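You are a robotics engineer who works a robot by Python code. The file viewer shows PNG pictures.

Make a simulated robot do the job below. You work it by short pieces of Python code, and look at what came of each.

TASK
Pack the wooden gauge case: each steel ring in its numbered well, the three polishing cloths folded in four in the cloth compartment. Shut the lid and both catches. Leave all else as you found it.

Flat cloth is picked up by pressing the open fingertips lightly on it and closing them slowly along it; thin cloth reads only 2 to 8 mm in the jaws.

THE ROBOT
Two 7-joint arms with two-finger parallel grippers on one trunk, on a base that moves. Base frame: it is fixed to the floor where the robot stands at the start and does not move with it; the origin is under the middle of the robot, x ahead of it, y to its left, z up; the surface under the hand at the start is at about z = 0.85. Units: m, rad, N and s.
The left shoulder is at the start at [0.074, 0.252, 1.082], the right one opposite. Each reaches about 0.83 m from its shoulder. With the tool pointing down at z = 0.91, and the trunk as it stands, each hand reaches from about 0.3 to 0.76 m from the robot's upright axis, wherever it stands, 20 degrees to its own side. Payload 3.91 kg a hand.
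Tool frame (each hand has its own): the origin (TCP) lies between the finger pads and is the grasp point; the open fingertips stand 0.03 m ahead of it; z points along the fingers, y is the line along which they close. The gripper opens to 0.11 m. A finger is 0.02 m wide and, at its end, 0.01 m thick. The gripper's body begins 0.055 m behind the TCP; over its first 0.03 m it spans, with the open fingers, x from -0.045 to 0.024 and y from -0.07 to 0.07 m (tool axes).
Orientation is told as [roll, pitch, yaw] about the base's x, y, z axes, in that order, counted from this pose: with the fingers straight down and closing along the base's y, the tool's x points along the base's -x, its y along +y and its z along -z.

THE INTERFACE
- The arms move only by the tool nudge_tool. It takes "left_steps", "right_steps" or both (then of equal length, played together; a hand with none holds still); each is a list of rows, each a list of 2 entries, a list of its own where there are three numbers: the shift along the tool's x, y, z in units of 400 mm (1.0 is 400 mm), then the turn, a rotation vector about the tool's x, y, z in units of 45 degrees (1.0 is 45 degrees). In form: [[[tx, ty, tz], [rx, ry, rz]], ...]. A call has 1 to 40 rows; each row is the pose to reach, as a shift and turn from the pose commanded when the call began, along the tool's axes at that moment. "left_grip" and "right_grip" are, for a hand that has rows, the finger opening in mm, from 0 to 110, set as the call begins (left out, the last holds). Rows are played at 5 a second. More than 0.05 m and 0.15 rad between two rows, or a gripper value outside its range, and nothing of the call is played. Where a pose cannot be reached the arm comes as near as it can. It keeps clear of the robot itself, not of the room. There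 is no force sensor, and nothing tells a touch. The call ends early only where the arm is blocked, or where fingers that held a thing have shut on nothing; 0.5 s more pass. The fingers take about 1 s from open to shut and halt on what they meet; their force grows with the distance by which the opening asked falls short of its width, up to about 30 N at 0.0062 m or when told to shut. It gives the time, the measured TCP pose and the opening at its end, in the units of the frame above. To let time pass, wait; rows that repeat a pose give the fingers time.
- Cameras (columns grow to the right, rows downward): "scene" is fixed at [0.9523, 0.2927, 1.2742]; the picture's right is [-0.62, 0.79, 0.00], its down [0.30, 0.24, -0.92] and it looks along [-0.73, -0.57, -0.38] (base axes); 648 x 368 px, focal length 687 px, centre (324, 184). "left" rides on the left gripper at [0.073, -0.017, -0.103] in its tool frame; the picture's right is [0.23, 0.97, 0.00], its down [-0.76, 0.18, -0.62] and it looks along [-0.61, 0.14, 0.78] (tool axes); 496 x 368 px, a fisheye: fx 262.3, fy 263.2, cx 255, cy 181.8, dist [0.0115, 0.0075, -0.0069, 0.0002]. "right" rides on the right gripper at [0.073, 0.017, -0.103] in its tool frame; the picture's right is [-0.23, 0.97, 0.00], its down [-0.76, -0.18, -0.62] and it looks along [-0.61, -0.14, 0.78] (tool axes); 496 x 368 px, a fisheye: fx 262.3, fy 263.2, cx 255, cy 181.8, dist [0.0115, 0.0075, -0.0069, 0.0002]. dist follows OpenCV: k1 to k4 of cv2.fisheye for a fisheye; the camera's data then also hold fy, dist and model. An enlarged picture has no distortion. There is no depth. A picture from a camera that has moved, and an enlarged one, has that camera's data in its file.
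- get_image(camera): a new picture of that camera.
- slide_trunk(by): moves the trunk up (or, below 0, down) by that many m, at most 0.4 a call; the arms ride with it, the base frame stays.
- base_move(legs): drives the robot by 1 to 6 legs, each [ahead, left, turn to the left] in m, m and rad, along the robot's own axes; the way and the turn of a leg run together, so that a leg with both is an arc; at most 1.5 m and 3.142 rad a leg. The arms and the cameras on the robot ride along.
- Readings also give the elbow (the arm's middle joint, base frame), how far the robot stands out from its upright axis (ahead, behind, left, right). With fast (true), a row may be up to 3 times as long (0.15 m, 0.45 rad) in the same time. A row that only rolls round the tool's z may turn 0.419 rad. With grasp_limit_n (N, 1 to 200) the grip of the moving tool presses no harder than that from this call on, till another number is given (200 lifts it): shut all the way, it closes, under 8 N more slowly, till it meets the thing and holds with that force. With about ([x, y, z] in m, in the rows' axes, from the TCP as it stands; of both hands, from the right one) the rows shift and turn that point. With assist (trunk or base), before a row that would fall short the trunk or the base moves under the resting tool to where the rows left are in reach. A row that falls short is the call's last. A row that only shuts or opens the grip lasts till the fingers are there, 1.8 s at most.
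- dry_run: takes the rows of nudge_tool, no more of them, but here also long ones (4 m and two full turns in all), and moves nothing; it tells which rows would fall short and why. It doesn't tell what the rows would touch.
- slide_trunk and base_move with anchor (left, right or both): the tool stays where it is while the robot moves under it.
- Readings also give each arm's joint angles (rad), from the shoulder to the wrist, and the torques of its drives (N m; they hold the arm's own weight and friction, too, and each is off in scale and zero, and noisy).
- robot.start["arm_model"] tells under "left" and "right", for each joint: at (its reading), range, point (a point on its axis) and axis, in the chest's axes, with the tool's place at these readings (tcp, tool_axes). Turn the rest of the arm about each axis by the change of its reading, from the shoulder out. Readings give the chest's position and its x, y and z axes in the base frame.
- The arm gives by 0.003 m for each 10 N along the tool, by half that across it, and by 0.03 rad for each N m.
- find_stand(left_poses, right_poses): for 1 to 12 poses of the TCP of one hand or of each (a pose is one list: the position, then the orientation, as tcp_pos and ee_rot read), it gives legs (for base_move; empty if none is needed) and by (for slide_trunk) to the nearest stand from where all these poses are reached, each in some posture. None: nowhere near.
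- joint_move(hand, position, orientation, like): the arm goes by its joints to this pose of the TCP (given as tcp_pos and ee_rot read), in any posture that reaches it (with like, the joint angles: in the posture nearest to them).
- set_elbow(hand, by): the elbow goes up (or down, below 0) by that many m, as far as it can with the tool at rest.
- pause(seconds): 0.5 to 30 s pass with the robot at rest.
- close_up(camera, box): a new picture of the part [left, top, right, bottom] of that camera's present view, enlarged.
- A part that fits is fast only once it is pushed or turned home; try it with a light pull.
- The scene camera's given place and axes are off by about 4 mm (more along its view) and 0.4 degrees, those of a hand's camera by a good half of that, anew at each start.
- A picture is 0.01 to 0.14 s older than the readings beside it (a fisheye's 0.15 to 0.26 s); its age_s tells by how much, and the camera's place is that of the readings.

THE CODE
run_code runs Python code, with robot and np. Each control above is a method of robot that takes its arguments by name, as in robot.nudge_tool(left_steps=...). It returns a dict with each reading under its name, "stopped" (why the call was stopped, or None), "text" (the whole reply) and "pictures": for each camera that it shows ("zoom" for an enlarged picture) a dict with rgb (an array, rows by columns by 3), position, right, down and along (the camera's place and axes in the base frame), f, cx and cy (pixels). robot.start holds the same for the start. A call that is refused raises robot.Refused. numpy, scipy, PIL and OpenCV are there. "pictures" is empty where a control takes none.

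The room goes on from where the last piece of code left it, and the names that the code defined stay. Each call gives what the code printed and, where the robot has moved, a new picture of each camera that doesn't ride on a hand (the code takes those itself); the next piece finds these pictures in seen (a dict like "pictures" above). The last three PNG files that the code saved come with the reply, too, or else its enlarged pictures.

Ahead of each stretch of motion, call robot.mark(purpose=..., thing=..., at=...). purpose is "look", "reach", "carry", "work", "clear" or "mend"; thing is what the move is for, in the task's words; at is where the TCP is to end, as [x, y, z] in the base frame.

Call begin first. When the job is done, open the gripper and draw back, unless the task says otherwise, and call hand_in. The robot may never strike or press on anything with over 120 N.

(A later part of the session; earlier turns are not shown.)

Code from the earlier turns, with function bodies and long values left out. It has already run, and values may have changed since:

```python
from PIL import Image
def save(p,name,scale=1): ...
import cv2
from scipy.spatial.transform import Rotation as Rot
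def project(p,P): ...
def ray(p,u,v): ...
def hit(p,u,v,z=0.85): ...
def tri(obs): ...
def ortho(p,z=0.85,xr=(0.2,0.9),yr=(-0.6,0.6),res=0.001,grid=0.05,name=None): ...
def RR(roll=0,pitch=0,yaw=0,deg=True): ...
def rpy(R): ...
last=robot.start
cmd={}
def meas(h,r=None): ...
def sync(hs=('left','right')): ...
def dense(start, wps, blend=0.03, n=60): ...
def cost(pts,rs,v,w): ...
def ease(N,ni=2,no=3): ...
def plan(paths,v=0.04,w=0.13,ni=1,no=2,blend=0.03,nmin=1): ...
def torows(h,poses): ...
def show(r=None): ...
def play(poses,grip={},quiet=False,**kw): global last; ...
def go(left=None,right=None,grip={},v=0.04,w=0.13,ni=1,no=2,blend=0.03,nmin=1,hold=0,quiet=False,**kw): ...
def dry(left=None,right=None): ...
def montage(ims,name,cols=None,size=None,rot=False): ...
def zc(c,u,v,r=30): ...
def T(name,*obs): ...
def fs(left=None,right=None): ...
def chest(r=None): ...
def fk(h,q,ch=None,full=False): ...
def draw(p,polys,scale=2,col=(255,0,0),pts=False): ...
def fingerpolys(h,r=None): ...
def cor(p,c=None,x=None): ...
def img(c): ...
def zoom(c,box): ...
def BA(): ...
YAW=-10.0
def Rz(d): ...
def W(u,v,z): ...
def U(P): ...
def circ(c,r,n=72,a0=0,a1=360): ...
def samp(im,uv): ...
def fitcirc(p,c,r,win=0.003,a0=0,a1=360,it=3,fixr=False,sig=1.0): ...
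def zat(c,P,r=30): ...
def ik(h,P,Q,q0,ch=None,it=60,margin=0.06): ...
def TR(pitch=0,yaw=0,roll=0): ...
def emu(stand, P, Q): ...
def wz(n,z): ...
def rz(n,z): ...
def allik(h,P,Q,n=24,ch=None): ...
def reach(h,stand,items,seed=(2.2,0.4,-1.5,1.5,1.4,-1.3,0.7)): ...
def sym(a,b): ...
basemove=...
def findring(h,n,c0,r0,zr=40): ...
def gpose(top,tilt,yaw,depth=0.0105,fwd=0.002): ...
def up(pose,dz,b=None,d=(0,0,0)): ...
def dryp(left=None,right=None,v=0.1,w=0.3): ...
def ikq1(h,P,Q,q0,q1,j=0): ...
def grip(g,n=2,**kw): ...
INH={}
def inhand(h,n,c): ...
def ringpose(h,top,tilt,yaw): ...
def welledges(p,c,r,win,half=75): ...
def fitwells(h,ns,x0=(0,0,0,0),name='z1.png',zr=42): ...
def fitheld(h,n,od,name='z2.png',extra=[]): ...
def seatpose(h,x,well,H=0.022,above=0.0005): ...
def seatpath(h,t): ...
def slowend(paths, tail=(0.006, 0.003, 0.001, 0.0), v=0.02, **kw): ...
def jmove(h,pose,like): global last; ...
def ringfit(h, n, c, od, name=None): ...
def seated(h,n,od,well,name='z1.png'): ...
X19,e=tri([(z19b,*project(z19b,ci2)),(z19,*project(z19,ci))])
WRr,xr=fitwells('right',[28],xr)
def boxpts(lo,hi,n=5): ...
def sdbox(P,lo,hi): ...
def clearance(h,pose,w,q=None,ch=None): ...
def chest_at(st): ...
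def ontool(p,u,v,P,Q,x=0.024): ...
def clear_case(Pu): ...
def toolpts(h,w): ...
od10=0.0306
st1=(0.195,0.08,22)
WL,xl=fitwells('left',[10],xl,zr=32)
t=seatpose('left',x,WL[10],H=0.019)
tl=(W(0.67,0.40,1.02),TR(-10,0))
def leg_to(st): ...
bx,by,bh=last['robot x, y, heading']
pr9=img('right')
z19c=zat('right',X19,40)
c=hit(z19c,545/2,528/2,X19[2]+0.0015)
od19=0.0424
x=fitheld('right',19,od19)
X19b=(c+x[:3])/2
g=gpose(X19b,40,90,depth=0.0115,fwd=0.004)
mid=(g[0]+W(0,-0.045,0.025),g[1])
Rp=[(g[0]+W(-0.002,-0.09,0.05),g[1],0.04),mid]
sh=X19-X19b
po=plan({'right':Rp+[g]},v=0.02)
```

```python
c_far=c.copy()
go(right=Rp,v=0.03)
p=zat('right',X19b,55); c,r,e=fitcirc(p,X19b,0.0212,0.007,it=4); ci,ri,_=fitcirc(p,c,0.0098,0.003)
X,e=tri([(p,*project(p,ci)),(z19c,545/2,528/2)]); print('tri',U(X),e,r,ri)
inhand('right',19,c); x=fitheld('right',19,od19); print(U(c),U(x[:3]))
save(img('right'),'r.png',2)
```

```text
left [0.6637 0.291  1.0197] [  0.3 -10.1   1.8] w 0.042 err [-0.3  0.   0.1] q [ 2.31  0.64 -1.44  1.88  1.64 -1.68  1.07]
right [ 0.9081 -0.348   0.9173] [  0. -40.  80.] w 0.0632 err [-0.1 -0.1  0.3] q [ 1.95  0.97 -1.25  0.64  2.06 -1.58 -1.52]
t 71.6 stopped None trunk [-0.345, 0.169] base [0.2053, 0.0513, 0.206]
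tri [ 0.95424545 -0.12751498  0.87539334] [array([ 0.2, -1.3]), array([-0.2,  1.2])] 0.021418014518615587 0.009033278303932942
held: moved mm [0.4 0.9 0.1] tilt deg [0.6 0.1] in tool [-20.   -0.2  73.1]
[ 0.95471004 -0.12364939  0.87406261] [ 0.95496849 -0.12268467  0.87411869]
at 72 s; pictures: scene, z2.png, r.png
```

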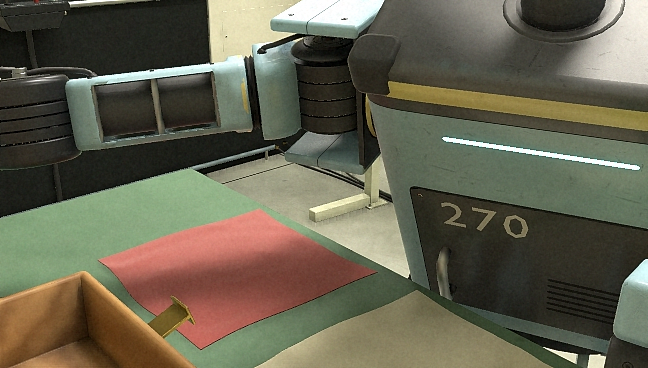

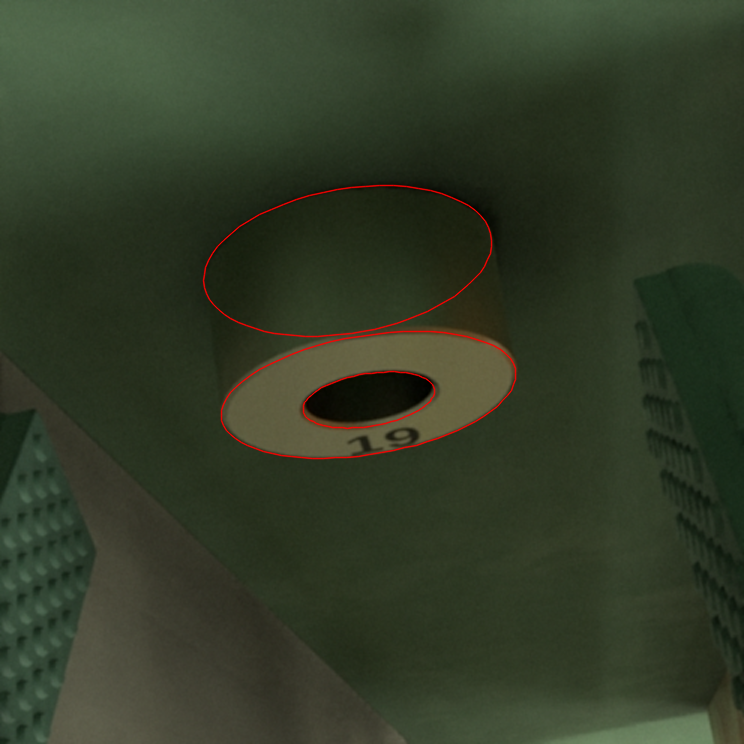

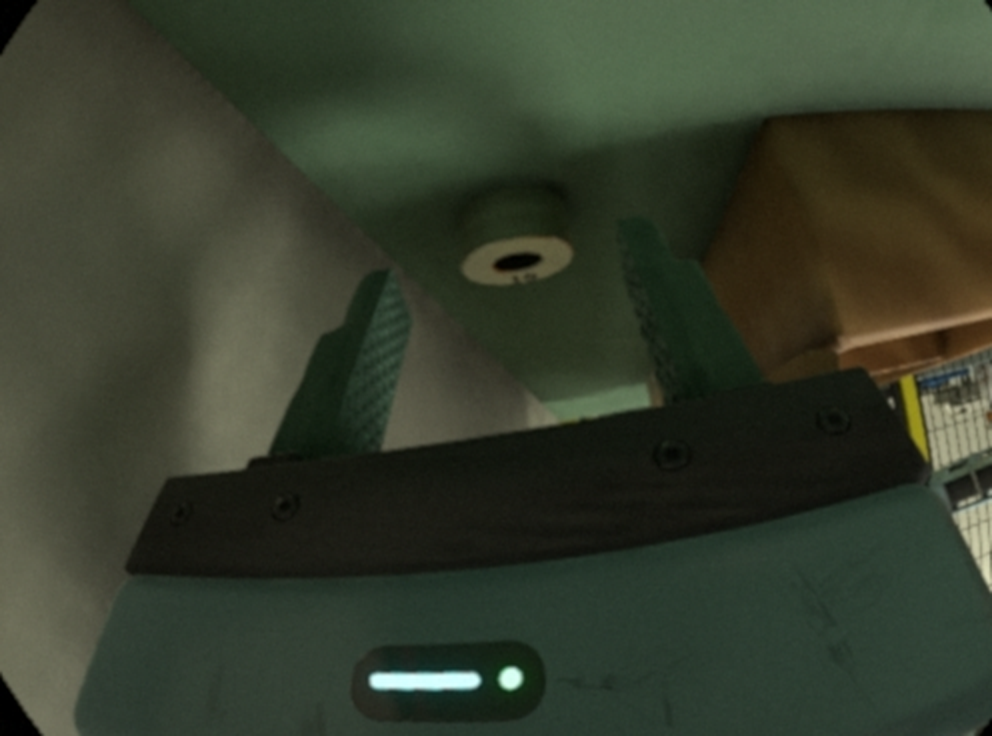

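```python
X19b=W(0.9548,-0.1245,0.8745); g=gpose(X19b,40,90,depth=0.0118,fwd=0.004)
go(right=[g],v=0.018,no=3)
grip({'right':0},n=1)
inhand('right',19,X19b); x=fitheld('right',19,od19)
save(img('right'),'r.png',2)
```

```text
left [0.6638 0.2912 1.0196] [  0.3 -10.1   1.8] w 0.042 err [-0.2  0.2  0. ] q [ 2.31  0.64 -1.44  1.88  1.64 -1.68  1.07]
right [ 0.9157 -0.3035  0.892 ] [  0.  -39.9  80. ] w 0.0632 err [-0.3 -0.  -0.1] q [ 1.88  0.96 -1.23  0.76  2.06 -1.47 -1.44]
t 72.9 stopped None trunk [-0.345, 0.169] base [0.2054, 0.0513, 0.206]
left [0.6638 0.2911 1.0196] [  0.3 -10.1   1.8] w 0.042 err [-0.2  0.1  0. ] q [ 2.31  0.64 -1.44  1.88  1.64 -1.68  1.07]
right [ 0.9157 -0.3036  0.8922] [ -0.2 -40.   80.1] w 0.0424 err [-0.3 -0.1  0.1] q [ 1.88  0.96 -1.23  0.77  2.06 -1.47 -1.44]
t 73.9 stopped None trunk [-0.345, 0.169] base [0.2053, 0.0513, 0.206]
held: moved mm [-0.9  3.1 -1.1] tilt deg [ 0.8 -0.1] in tool [-2.1  1.2 26.2]
at 74 s; pictures: scene, z2.png, r.png
```

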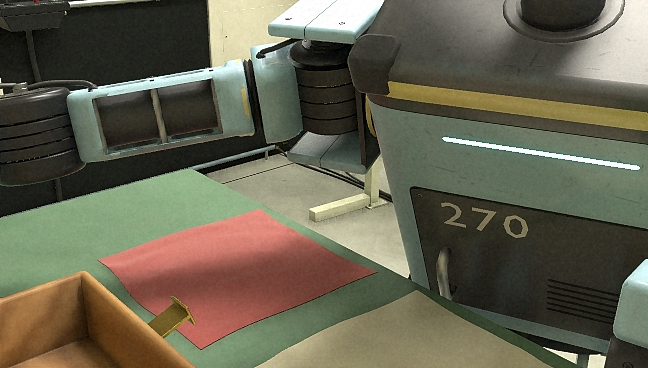

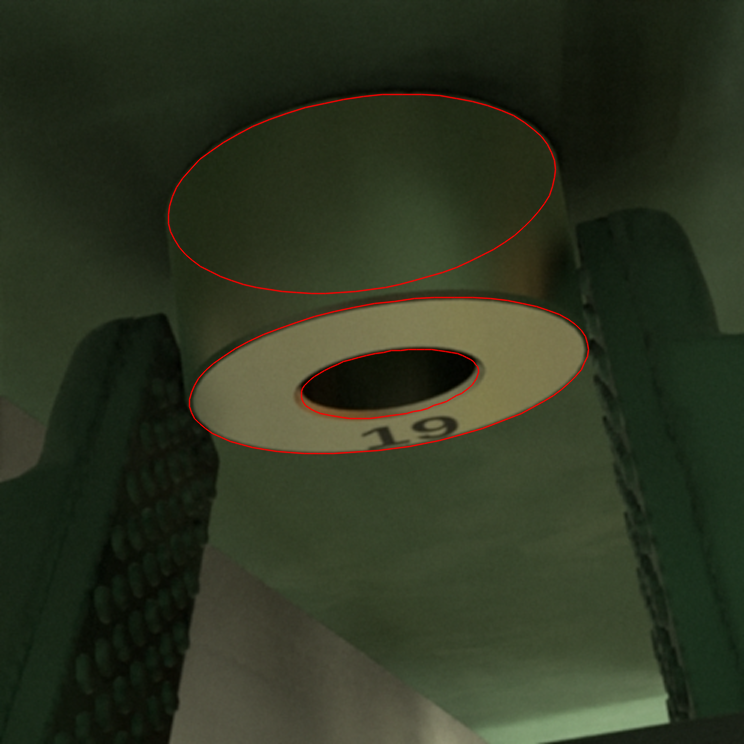

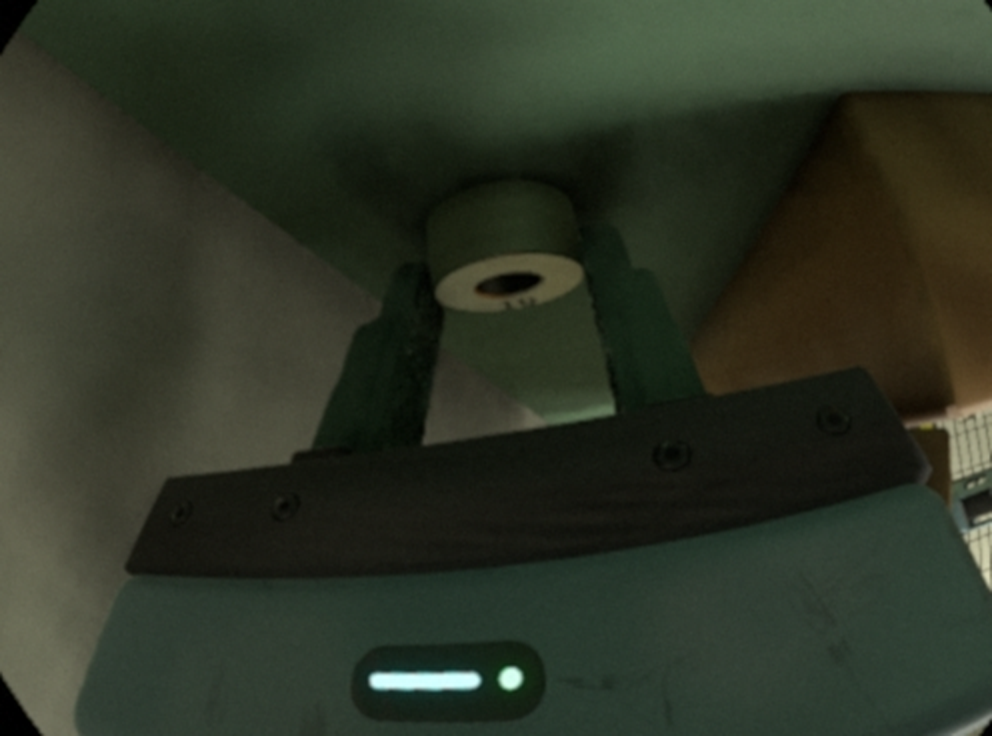

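```python
P,Q=meas('right'); INH['right']=(19,np.array([-0.001,0.0005,0.025]))
hr=ringpose('right',WRr[19]+[0,0,0.071],40,40); c0=cmd['right']
Rp=[(c0[0]+W(0,-0.012,0.014),c0[1],0.01),(c0[0]+W(-0.004,-0.105,0.05),c0[1],0.04),(W(0.80,-0.235,1.01),TR(-40,70),0.06),(W(0.71,-0.08,1.01),TR(-40,50),0.07),hr]
txt=dryp(right=Rp,v=0.035); print(txt)
po=plan({'right':Rp},v=0.03); print('clear',np.round([clearance('right',(p[0]+sh,p[1]),0.043)[0]*1000 for p in po['right']]))
print('ring',np.round([clear_case(U(circ(p[0]+sh+p[1]@INH['right'][1]-[0,0,0.021],0.0215,16))).min()*1000 for p in po['right']]))
assert 'every row' in txt
robot.mark(purpose='carry',thing='steel ring 19 to its well',at=(hr[0]-[0,0,0.055]).round(4).tolist())
go(right=Rp,v=0.032,ni=2)
WRr,xr=fitwells('right',[19],xr,zr=38); x=fitheld('right',19,od19)
```

```text
every row is in reach
clear [18. 31. 52. 58. 53. 46. 46. 52. 52. 54. 51. 51. 51. 51. 50. 49. 48. 46.
 44. 42. 40. 40.]
ring [71. 70. 72. 74. 62. 45. 37. 38. 42. 40. 41. 41. 41. 41. 40. 39. 38. 36.
 34. 32. 30. 30.]
left [0.6638 0.2912 1.0195] [  0.3 -10.1   1.8] w 0.042 err [-0.2  0.2 -0.1] q [ 2.31  0.64 -1.43  1.88  1.65 -1.68  1.07]
right [ 0.7031 -0.0338  0.9987] [ -0.1 -39.9  29.9] w 0.0424 err [0.  0.6 0.2] q [ 2.02  0.97 -1.21  2.4   1.12 -1.47  1.08]
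t 78.6 stopped None trunk [-0.345, 0.169] base [0.2053, 0.0513, 0.206]
wells shift uvz mm [-3.5 -4.1  3.6] yaw 0.0 res 0.04 {19: 50}
held: moved mm [1.2 0.2 0.2] tilt deg [ 0.4 -0.6] in tool [-2.   0.1 25.5]
at 79 s; pictures: scene, z1.png, z2.png
```

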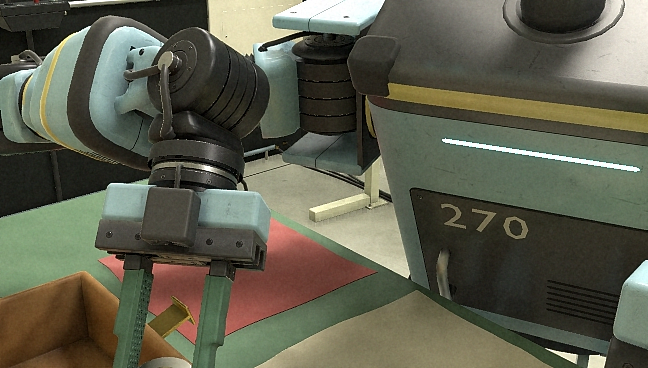

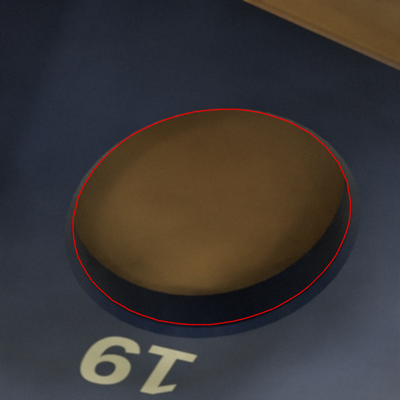

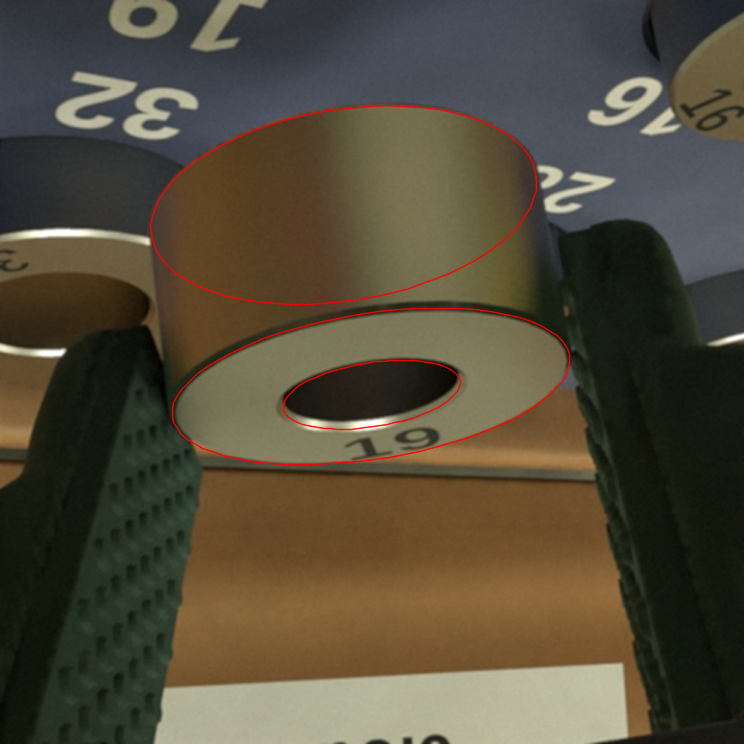

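```python
od19=0.0416; x=fitheld('right',19,od19,name=None); inhand('right',19,x[:3])
t=seatpose('right',x,WRr[19],H=0.0203)
slowend({'right':seatpath('right',t)})
seated('right',19,od19,WRr[19])
```

```text
held: moved mm [-1.5 -0.9  1.3] tilt deg [ 0.4 -0.4] in tool [-0.5  0.4 22.9]
delta mm [  1.5   1.1 -56. ]
left [0.6632 0.2906 1.0197] [  0.3 -10.1   1.8] w 0.042 err [-0.8 -0.4  0.1] q [ 2.31  0.64 -1.43  1.88  1.65 -1.68  1.07]
right [ 0.7028 -0.0341  0.9475] [  0.  -40.6  30. ] w 0.0424 err [-1.8 -0.8  5. ] q [ 1.88  0.99 -1.27  2.42  0.94 -1.4   1.1 ]
t 80.3 stopped None trunk [-0.345, 0.169] base [0.2053, 0.0512, 0.206]
held: moved mm [-0.3 -0.1 -0.4] tilt deg [ 3.1 -5.3] in tool [ 0.   0.5 23. ]
ring-well mm [-2.1 -1.4 19.4]
at 80 s; pictures: scene, z1.png
```

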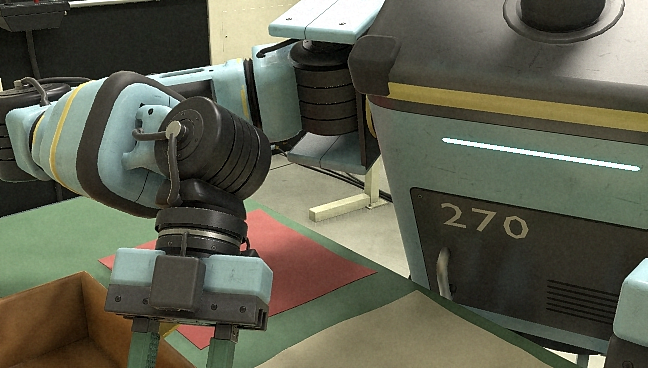

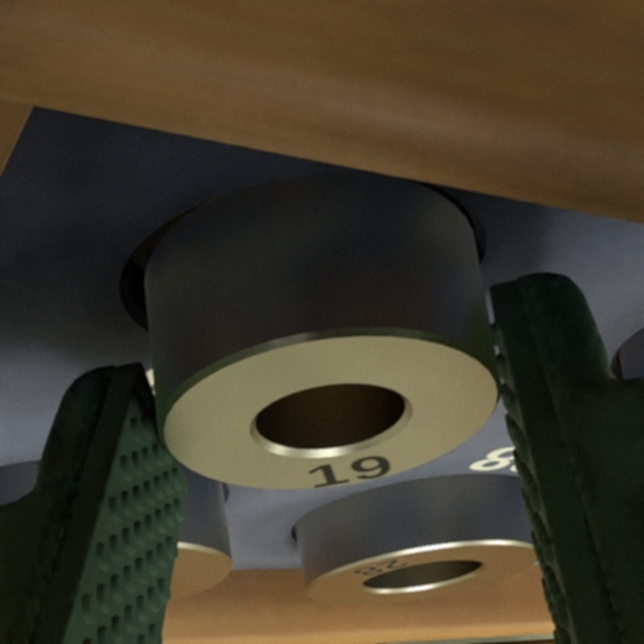

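```python
hd=Rz(40+YAW)@[1,0,0]; top=cmd['right'][0]+cmd['right'][1]@INH['right'][1]
def rp(dback,dz,tilt): return ringpose('right',top-hd*dback+[0,0,dz],tilt,40)
robot.mark(purpose='mend',thing='steel ring 19 caught on the rim of its well',at=rp(0.0033,0.0005,36)[0].round(4).tolist())
play({'right':[rp(0.002,0.004,39),rp(0.0033,0.005,36.5),rp(0.0033,0.003,36),rp(0.0033,0.0015,36),rp(0.0033,0.0005,36)]})
seated('right',19,od19,WRr[19])
```

```text
left [0.6638 0.291  1.0196] [  0.3 -10.1   1.8] w 0.042 err [-0.2  0.   0. ] q [ 2.31  0.64 -1.43  1.88  1.65 -1.68  1.07]
right [ 0.7024 -0.0339  0.9447] [ -0.2 -36.1  30.1] w 0.0424 err [-0.4  0.4  0.7] q [ 1.91  0.97 -1.27  2.38  1.03 -1.44  1.07]
t 81.5 stopped None trunk [-0.345, 0.169] base [0.2054, 0.0513, 0.206]
held: moved mm [-0.4 -0.2 -0.4] tilt deg [ 2.4 -4.3] in tool [ 0.1  0.5 22.9]
ring-well mm [-3.8 -2.  15.5]
at 82 s; pictures: scene, z1.png
```

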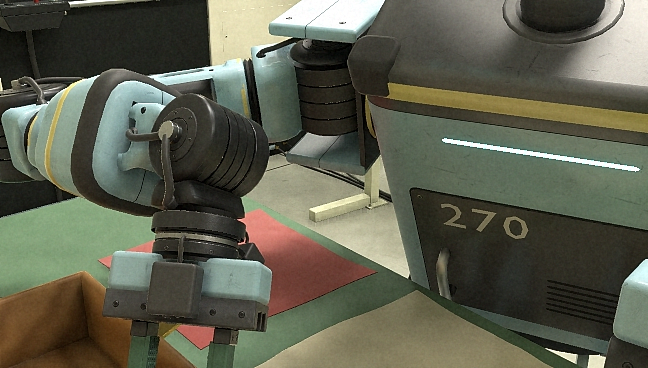

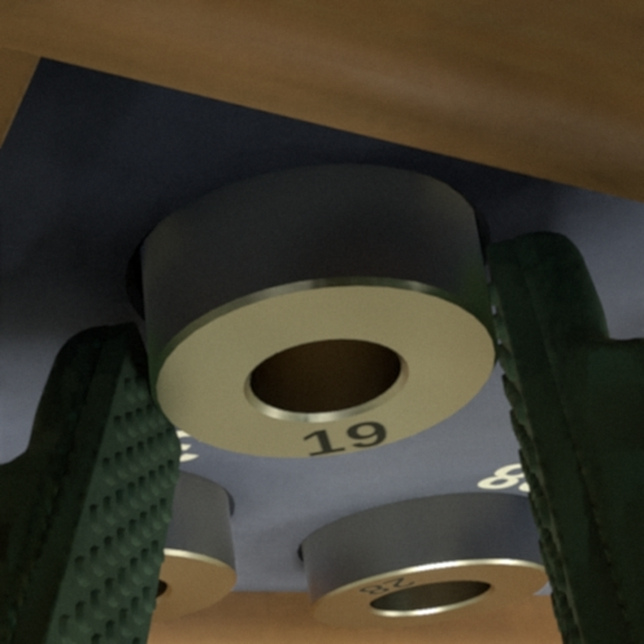

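```python
robot.mark(purpose='clear',thing='steel ring 19',at=(cmd['right'][0]+[0,0,0.06]).round(4).tolist())
grip({'right':51},n=1)
seated('right',19,od19,WRr[19])
```

```text
left [0.6638 0.291  1.0194] [  0.3 -10.1   1.8] w 0.042 err [-0.2  0.  -0.2] q [ 2.31  0.64 -1.43  1.88  1.65 -1.68  1.07]
right [ 0.7025 -0.0339  0.9436] [ -0.2 -36.1  30. ] w 0.0512 err [-0.3  0.4 -0.4] q [ 1.9   0.97 -1.27  2.39  1.02 -1.44  1.07]
t 82.1 stopped None trunk [-0.345, 0.169] base [0.2054, 0.0513, 0.206]
held: moved mm [ 0.4  0.4 -0.9] tilt deg [ 0.  -0.4] in tool [-0.4  0.6 24. ]
ring-well mm [-2.8 -1.5 13.8]
at 82 s; pictures: scene, z1.png
```

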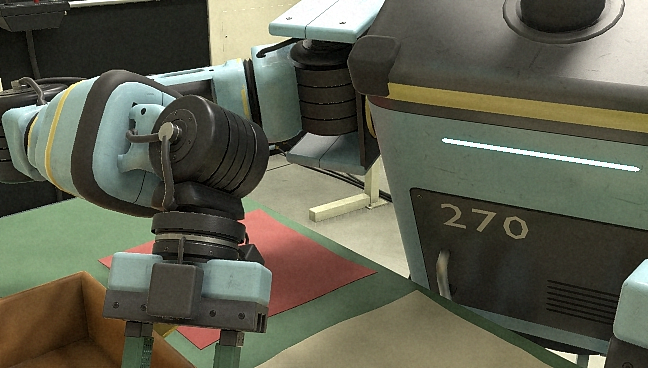

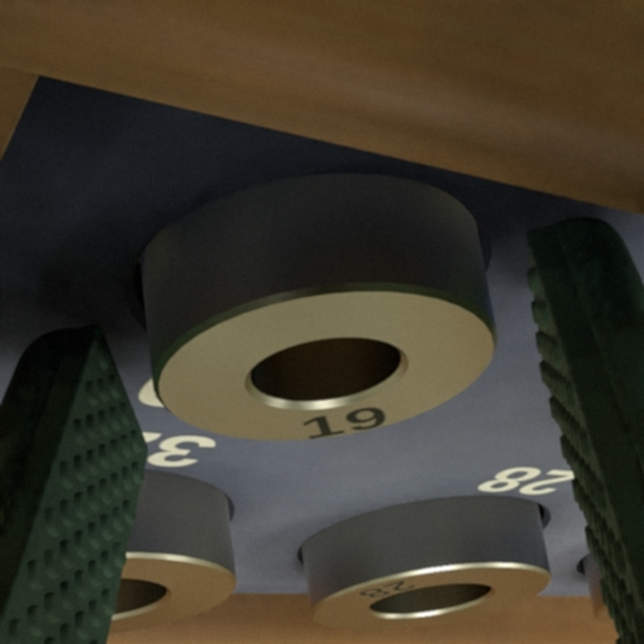

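```python
def orthoU(p,z=0.848,ur=(0.3,0.7),vr=(-0.4,0.1),res=0.0005,grid=0.05,name=None,marks=[]):
    us=np.arange(ur[1],ur[0],-res)-res/2; vs=np.arange(vr[1],vr[0],-res)-res/2
    A,B=np.meshgrid(us,vs,indexing='ij'); P=np.stack([A,B,np.full_like(A,z)],-1)@Rz(YAW).T
    uv=(project(p,P)-0.5).astype(np.float32); raw=np.ascontiguousarray(cv2.remap(p['rgb'],uv[...,0],uv[...,1],cv2.INTER_CUBIC,borderValue=0)); im=raw.copy()
    if grid:
        ov=im.copy(); gu=np.arange(np.ceil(ur[0]/grid)*grid,ur[1],grid); gv=np.arange(np.ceil(vr[0]/grid)*grid,vr[1],grid)
        for x in gu: r=int(round((ur[1]-x)/res)); cv2.line(ov,(0,r),(im.shape[1],r),(255,255,255),1)
        for y in gv: c=int(round((vr[1]-y)/res)); cv2.line(ov,(c,0),(c,im.shape[0]),(255,255,255),1)
        im=cv2.addWeighted(ov,0.25,im,0.75,0)
        for x in gu: cv2.putText(im,'%.2f'%x,(2,int(round((ur[1]-x)/res))+4),0,0.42,(0,255,255),1)
        for y in gv: cv2.putText(im,'%.2f'%y,(int(round((vr[1]-y)/res))-16,12),0,0.42,(0,255,255),1)
    for m in marks: cv2.drawMarker(im,(int((vr[1]-m[1])/res),int((ur[1]-m[0])/res)),(0,0,255),cv2.MARKER_CROSS,14,2)
    if name: Image.fromarray(im).save(name)
    return im
zs=zoom('scene',[80,190,400,368]); orthoU(zs,z=0.8465,name='z1.png')
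def reach2(st,L=[],R=[]):
    ch=chest_at(st); o=[]
    for h,items in (('left',L),('right',R)):
        for nm,P,Q in items:
            q,e=ik(h,P,Q,np.array((2.2,0.6,-1.5,1.8,1.4,-1.4,0.7)),ch); o.append('%s.%s:%s'%(h[0],nm,'ok(%.1f,%.1f,%.1f)'%(q[1],q[3],q[6]) if e<0.002 else 'X%.0f'%(e*1000)))
    return ' '.join(o)
def TQ(yaw=0,tilt=0,lean=(0,0)):
    # bench yaw, tilt about the closing axis, then a lean (degrees) of the fingers toward +u, +v
    return Rot.from_rotvec(W(np.radians(lean[1]),-np.radians(lean[0]),0)).as_matrix()@TR(-tilt,yaw)
def tip(u,v,z,Q): return (W(u,v,z)-0.03*Q[:,2],Q)
for st in ((0.03,-0.1,0),(0.06,-0.1,0),(0.06,-0.05,0),(0.09,-0.05,0)):
    print(st,reach2(st,L=[('far',*tip(0.565,-0.19,0.85,TQ())),('f2',*tip(0.47,-0.15,0.85,TQ(-90,15))),('in',*tip(0.82,-0.005,0.88,TQ(-90,15,(25,0)))),('top',*tip(0.70,-0.005,1.05,TQ(-90,15)))],
      R=[('near',*tip(0.375,-0.19,0.85,TQ())),('nearup',*tip(0.375,-0.19,0.99,TQ())),('f2',*tip(0.47,-0.24,0.85,TQ(90,15))),('in',*tip(0.82,-0.095,0.88,TQ(90,15,(25,0)))),('top',*tip(0.70,-0.095,1.05,TQ(90,15)))]))
```

```text
(0.03, -0.1, 0) l.far:ok(-0.1,1.1,1.2) l.f2:ok(0.3,1.8,-0.0) l.in:ok(0.1,0.5,-1.3) l.top:ok(0.1,0.5,-1.1) r.near:ok(0.5,2.3,1.8) r.nearup:ok(0.5,2.2,1.7) r.f2:ok(0.8,2.1,-0.3) r.in:X13 r.top:X11
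(0.06, -0.1, 0) l.far:ok(-0.1,1.3,1.3) l.f2:ok(0.3,1.9,0.1) l.in:ok(0.2,0.9,-1.0) l.top:ok(0.2,0.9,-0.9) r.near:ok(0.5,2.4,1.9) r.nearup:ok(0.5,2.3,1.8) r.f2:ok(0.9,2.2,-0.2) r.in:ok(-0.1,0.6,-1.0) r.top:ok(-0.1,0.6,-0.9)
(0.06, -0.05, 0) l.far:ok(-0.2,1.1,1.3) l.f2:ok(0.1,1.8,0.1) l.in:ok(0.1,0.8,-1.0) l.top:ok(0.1,0.8,-0.8) r.near:X3 r.nearup:ok(0.7,2.4,1.7) r.f2:ok(1.0,2.2,-0.4) r.in:ok(0.1,0.8,-1.0) r.top:ok(0.1,0.8,-0.8)
(0.09, -0.05, 0) l.far:ok(-0.2,1.2,1.4) l.f2:ok(0.1,1.9,0.2) l.in:ok(0.2,1.0,-0.8) l.top:ok(0.2,1.0,-0.7) r.near:X23 r.nearup:ok(0.7,2.4,1.8) r.f2:ok(1.1,2.3,-0.3) r.in:ok(0.2,1.0,-0.8) r.top:ok(0.2,1.0,-0.7)
at 82 s; pictures: z1.png
```

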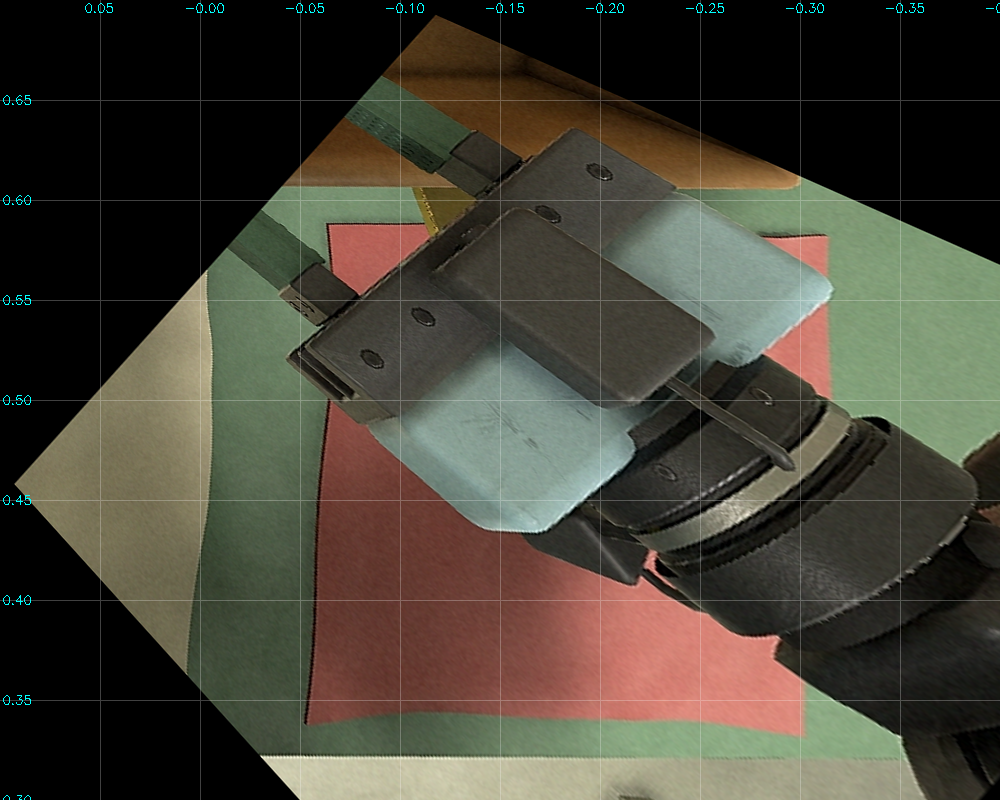

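```python
st2=(0.05,-0.12,0)
hL=emu(st2,W(0.55,-0.18,0.98),TQ(-2)); hR=emu(st2,W(0.365,-0.185,0.98),TQ(-2))
print(U(hL[0]),U(hR[0]))
Rp=[up(cmd['right'],0.06,0.03,(-0.005,-0.003,0)),hR]; Lp=[(cmd['left'][0]*0.85+hL[0]*0.15,cmd['left'][1]),hL]
print(dryp(Lp,Rp,v=0.03))
po=plan({'left':Lp,'right':Rp},v=0.03)
def handgap(a,b,wa=0.05,wb=0.05):
    def pts(h,p,w): return np.concatenate([toolpts(h,w),*[circ([0,0,z],r,16) for z,r in ((-0.13,0.045),(-0.16,0.055),(-0.19,0.06),(-0.22,0.055))]])@p[1].T+p[0]
    from scipy.spatial import cKDTree
    return cKDTree(pts('left',a,wa)).query(pts('right',b,wb))[0].min()
print(np.round([handgap(a,b)*1000 for a,b in zip(po['left'],po['right'])]))
```

```text
[0.6798897  0.21618763 0.98      ] [0.50998041 0.14283346 0.98      ]
every row is in reach
[223. 195. 159. 121.  92.  53.  33.  27.  38.  44.]
at 82 s; pictures: scene
```

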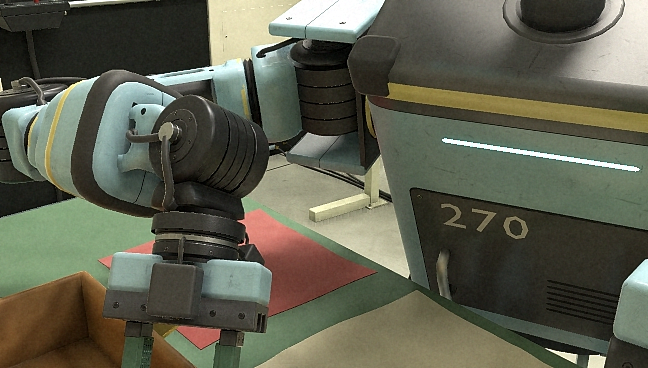

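```python
hL=emu(st2,W(0.565,-0.15,0.99),TQ(-2)); hR=emu(st2,W(0.362,-0.195,0.99),TQ(-2))
Rp=[up(cmd['right'],0.06,0.03,(-0.005,-0.003,0)),hR]; Lp=[hL]
po=plan({'left':Lp,'right':Rp},v=0.03); gaps=np.round([handgap(a,b)*1000 for a,b in zip(po['left'],po['right'])]); print(gaps); assert gaps.min()>35
play(po,grip={'left':50})
robot.mark(purpose='reach',thing='red polishing cloth',at=W(0.366,-0.18,0.879).round(4).tolist())
basemove(leg_to(st2))
for h in cmd: cmd[h]=meas(h)
bx,by,bh=last['robot x, y, heading']; print('stand',U([bx,by,0]),np.degrees(bh)-YAW)
plA=img('left'); prA=img('right'); montage([plA,prA],'z1.png',size=800)
montage([orthoU(plA,z=0.846,res=0.0007),orthoU(prA,z=0.849,res=0.0007)],'z2.png')
```

```text
[225. 201. 170. 138. 114.  80.  58.  53.  55.  61.]
left [0.7164 0.128  0.9898] [ 0.  -0.3  9.6] w 0.05 err [ 0.8  0.7 -0.2] q [ 2.26  0.1  -1.49  1.38  1.7  -1.69  1.24]
right [0.526  0.0414 0.9907] [ 0.  -0.3  9.8] w 0.0512 err [-0.1 -0.3  0.7] q [ 2.25  0.45 -1.34  2.31  1.85 -1.7   1.93]
t 85.2 stopped None trunk [-0.345, 0.169] base [0.2054, 0.0513, 0.206]
left [ 0.5332 -0.2479  0.9904] [  0.   -0.3 -12.2] w 0.05 err [-0.1  0.4  0.4] q [ 2.26  0.1  -1.49  1.38  1.7  -1.69  1.24]
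right [ 0.3241 -0.2575  0.9908] [  0.   -0.3 -12. ] w 0.0512 err [-1.5  1.   0.8] q [ 2.25  0.44 -1.34  2.31  1.85 -1.7   1.93]
t 87.8 stopped None trunk [-0.348, 0.167] base [0.0307, -0.1321, -0.169]
stand [ 0.05317252 -0.12476211  0.        ] 0.31701326228908755
at 88 s; pictures: scene, z1.png, z2.png
```

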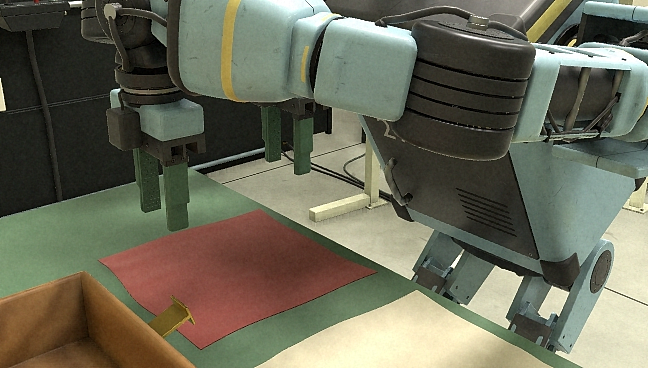

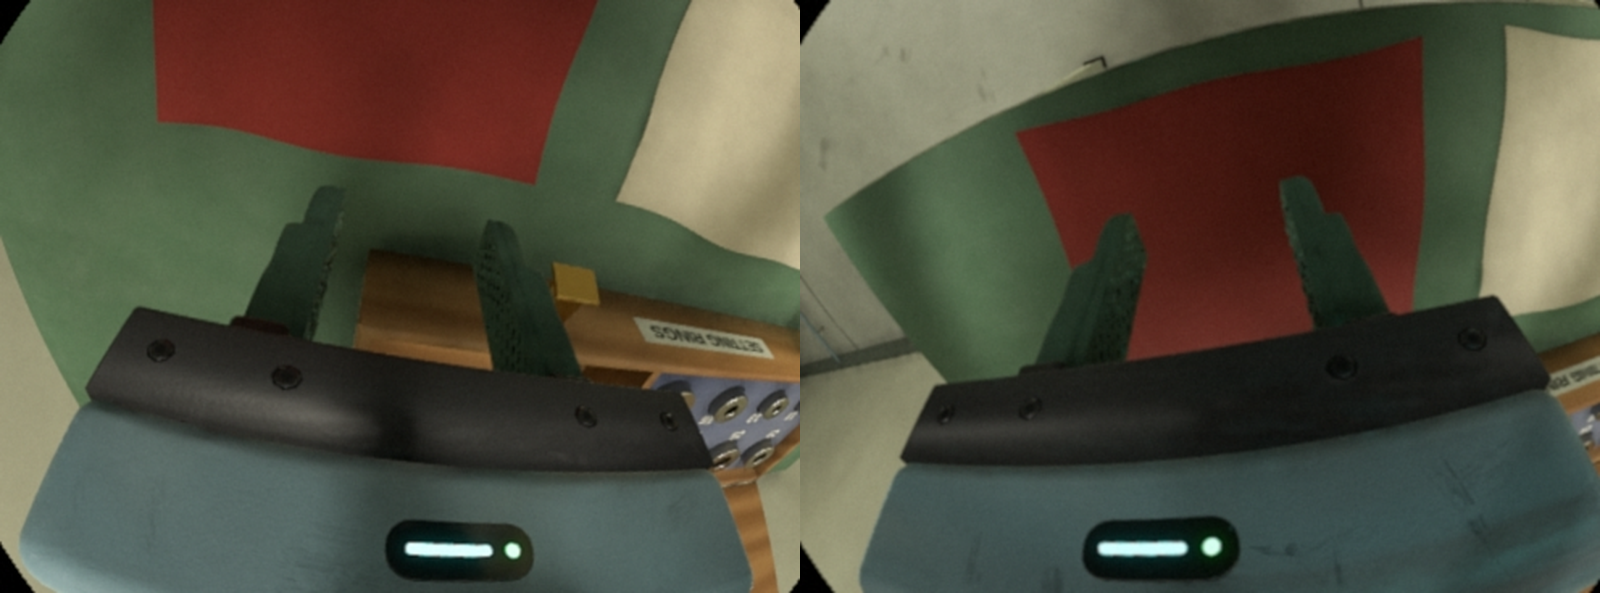

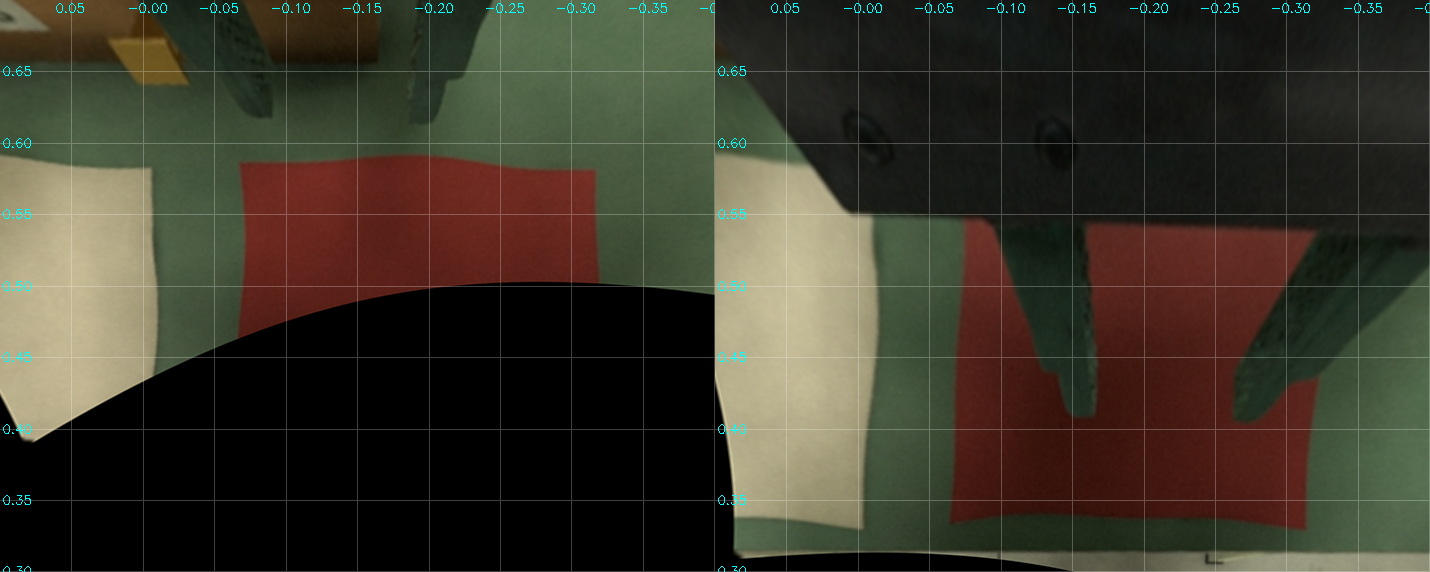

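```python
ZT={'left':0.846,'right':0.849}
tL=tip(0.557,-0.1935,ZT['left']-0.0015,TQ(-1)); tR=tip(0.367,-0.1903,ZT['right']-0.0015,TQ(-1))
print(dryp([up(tL,0.03),tL],[up(tR,0.03),tR],v=0.03),handgap(tL,tR))
slowend({'left':[up(tL,0.04,0.03),tL],'right':[up(tR,0.04,0.03),tR]},v=0.03,tail=(0.007,0.004,0.002,0.0))
print(last['left_joint torques'],last['right_joint torques'])
def look(name='z1.png',box=[80,130,400,368]):
    z=zoom('scene',box); save(z,name,1.6); return z
def hands(name='z2.png',box=[130,20,380,220]):
    montage([zoom('left',box),zoom('right',box)],name,size=750)
look(); hands()
```

```text
every row is in reach 0.04912840430487286
left [ 0.5147 -0.2875  0.8783] [  0.   -0.3 -11. ] w 0.05 err [-0.2 -0.2  3.8] q [ 2.1   0.   -1.6   1.34  1.56 -1.54  1.32]
right [ 0.3286 -0.251   0.8823] [ -0.2  -0.2 -11. ] w 0.0516 err [0.2 0.1 4.8] q [ 2.05  0.43 -1.56  2.33  1.52 -1.6   1.92]
t 89.9 stopped None trunk [-0.348, 0.167] base [0.0305, -0.1322, -0.17]
[15.6, -1.51, 5.57, -0.21, 0.06, 0.05, -0.05] [14.35, -0.18, 3.22, -0.11, -0.03, 0.76, 0.14]
at 90 s; pictures: scene, z1.png, z2.png
```

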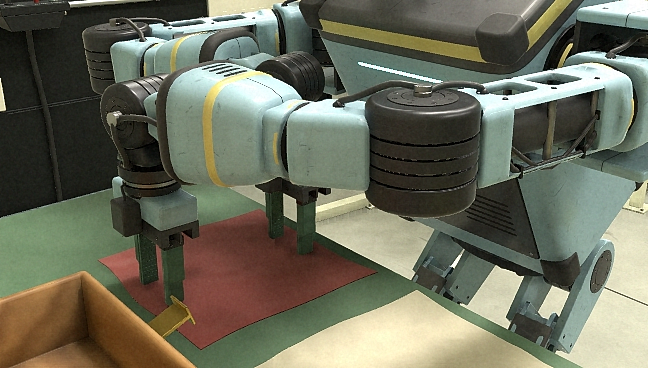

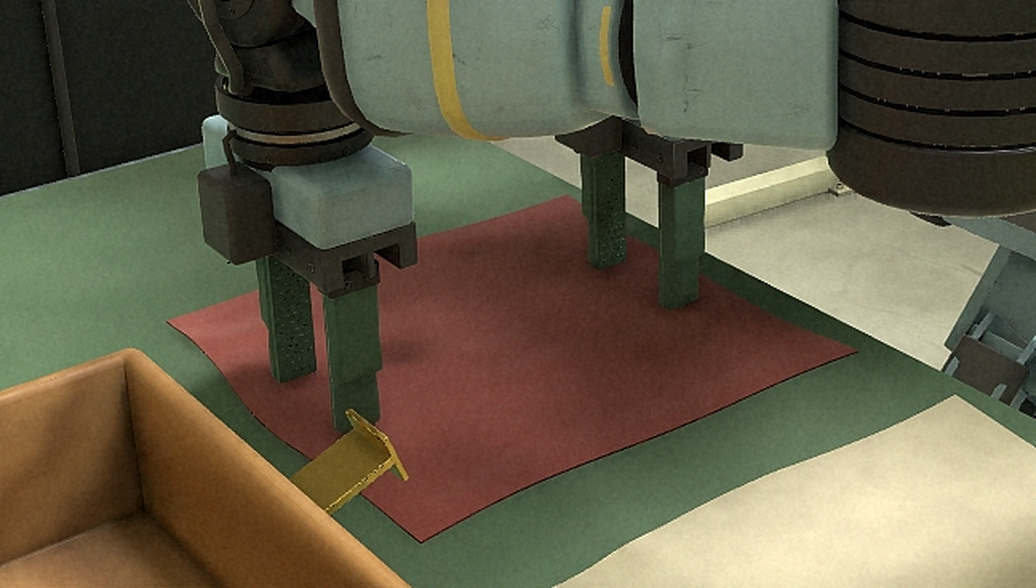

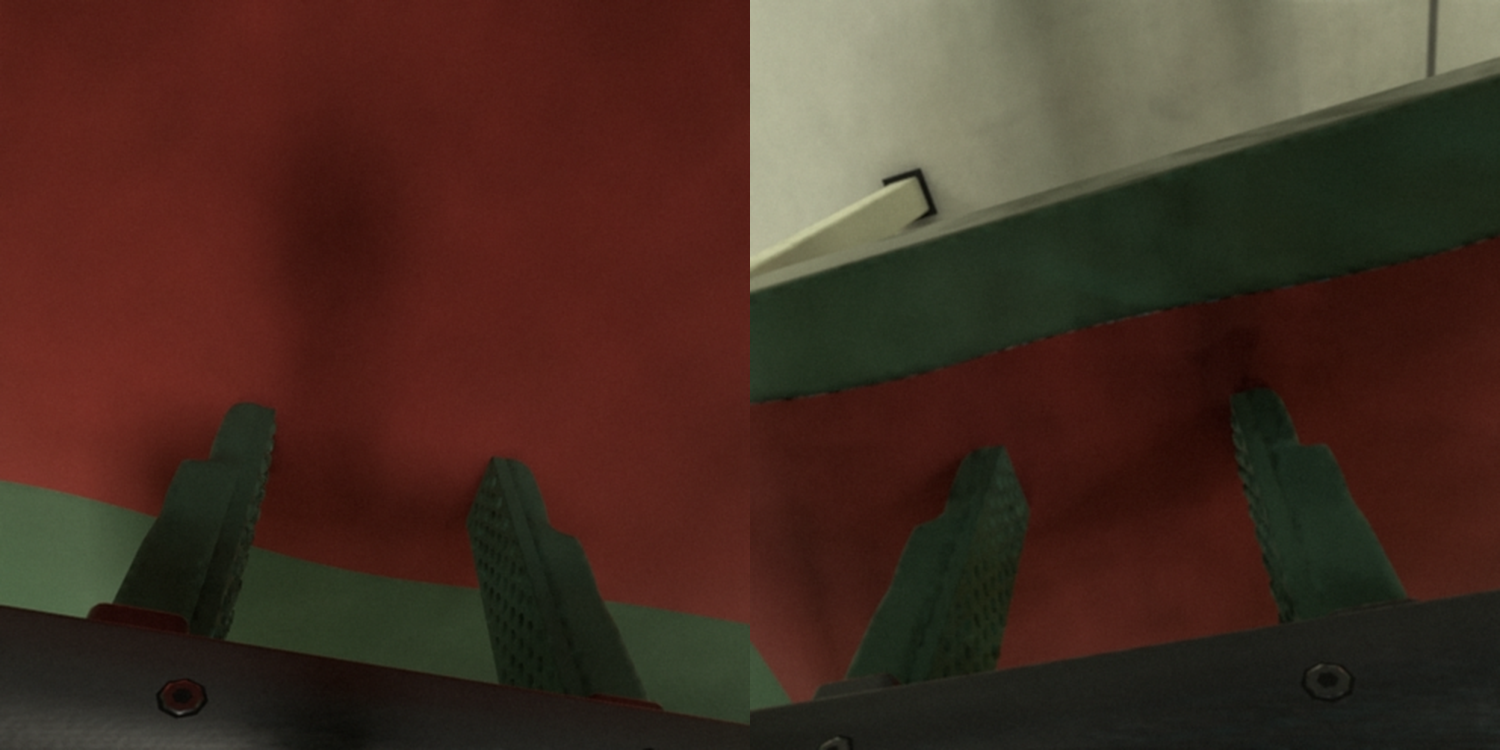

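```python
ZC={h:meas(h)[0][2]-0.03 for h in cmd}; print(ZC)
def lighten(h,press=0.0016): 
    p=cmd[h][0].copy(); p[2]=meas(h)[0][2]-press; return (p,cmd[h][1])
robot.mark(purpose='work',thing='red polishing cloth: pinch its centre line',at=lighten('left')[0].round(4).tolist())
play({h:[lighten(h)]*7 for h in cmd},grip={'left':0,'right':0},grasp_limit_n=7)
look(); hands()
```

```text
{'left': np.float64(0.8482999999999999), 'right': np.float64(0.8523)}
left [ 0.5143 -0.2874  0.8784] [  0.1  -0.2 -10.9] w 0.0216 err [-0.6 -0.1  1.7] q [ 2.09  0.   -1.6   1.34  1.56 -1.54  1.32]
right [ 0.3286 -0.2507  0.8824] [ -0.2   0.  -10.9] w 0.0244 err [0.2 0.4 1.7] q [ 2.05  0.43 -1.56  2.33  1.52 -1.61  1.92]
t 92.1 stopped None trunk [-0.348, 0.167] base [0.0305, -0.1322, -0.17]
at 92 s; pictures: scene, z1.png, z2.png
```

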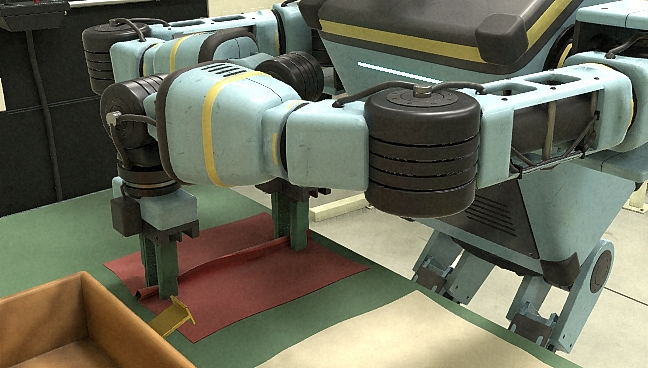

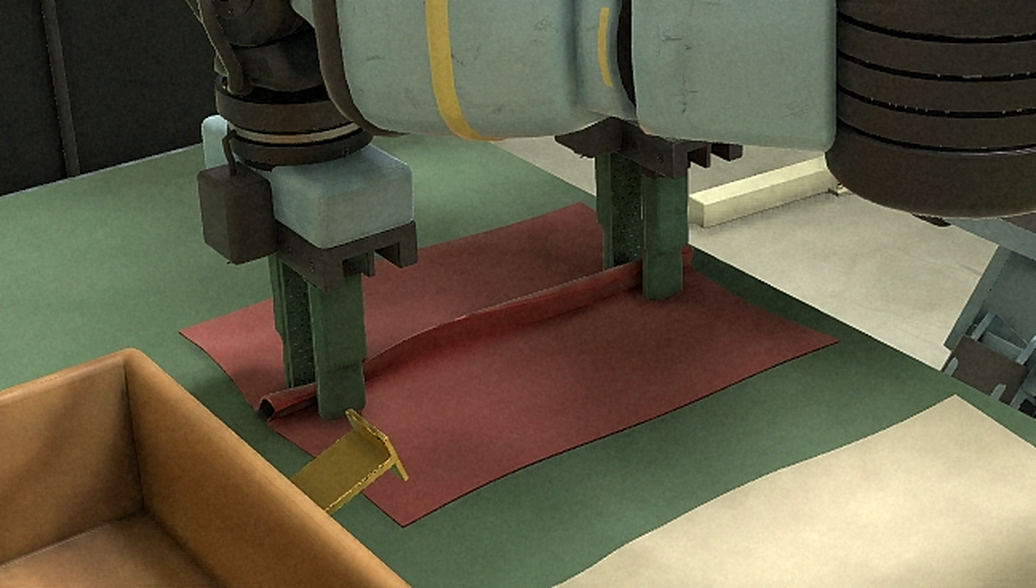

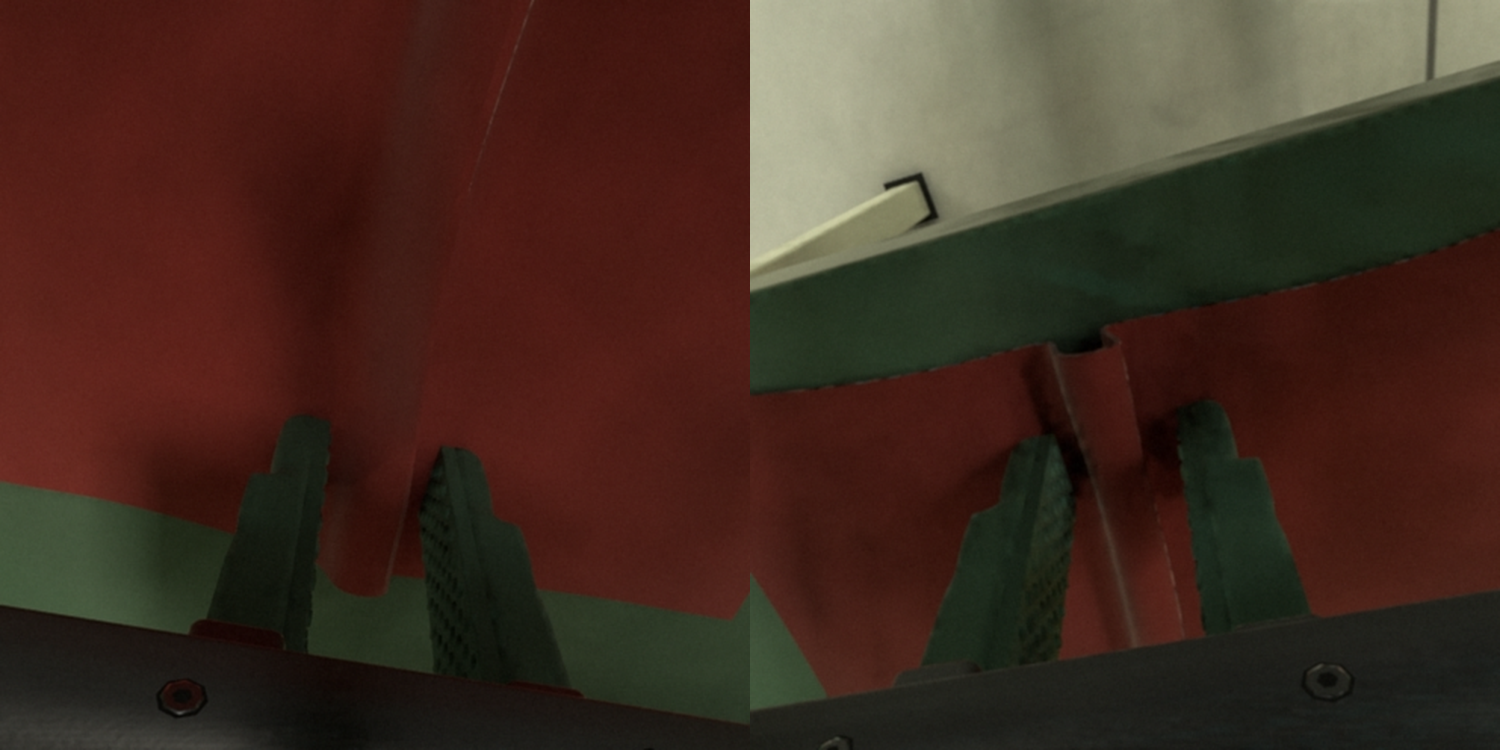

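```python
play({h:[cmd[h]]*4 for h in cmd},grip={'left':0,'right':0},grasp_limit_n=20)
look(); hands()
```

```text
left [ 0.5144 -0.2878  0.8784] [  0.1  -0.2 -10.8] w 0.0092 err [-0.5 -0.5  1.7] q [ 2.09  0.   -1.6   1.34  1.56 -1.54  1.32]
right [ 0.3288 -0.2511  0.8825] [ -0.1   0.  -11. ] w 0.0088 err [0.4 0.  1.8] q [ 2.04  0.44 -1.56  2.33  1.52 -1.6   1.92]
t 93.2 stopped None trunk [-0.348, 0.167] base [0.0305, -0.1322, -0.17]
at 93 s; pictures: scene, z1.png, z2.png
```

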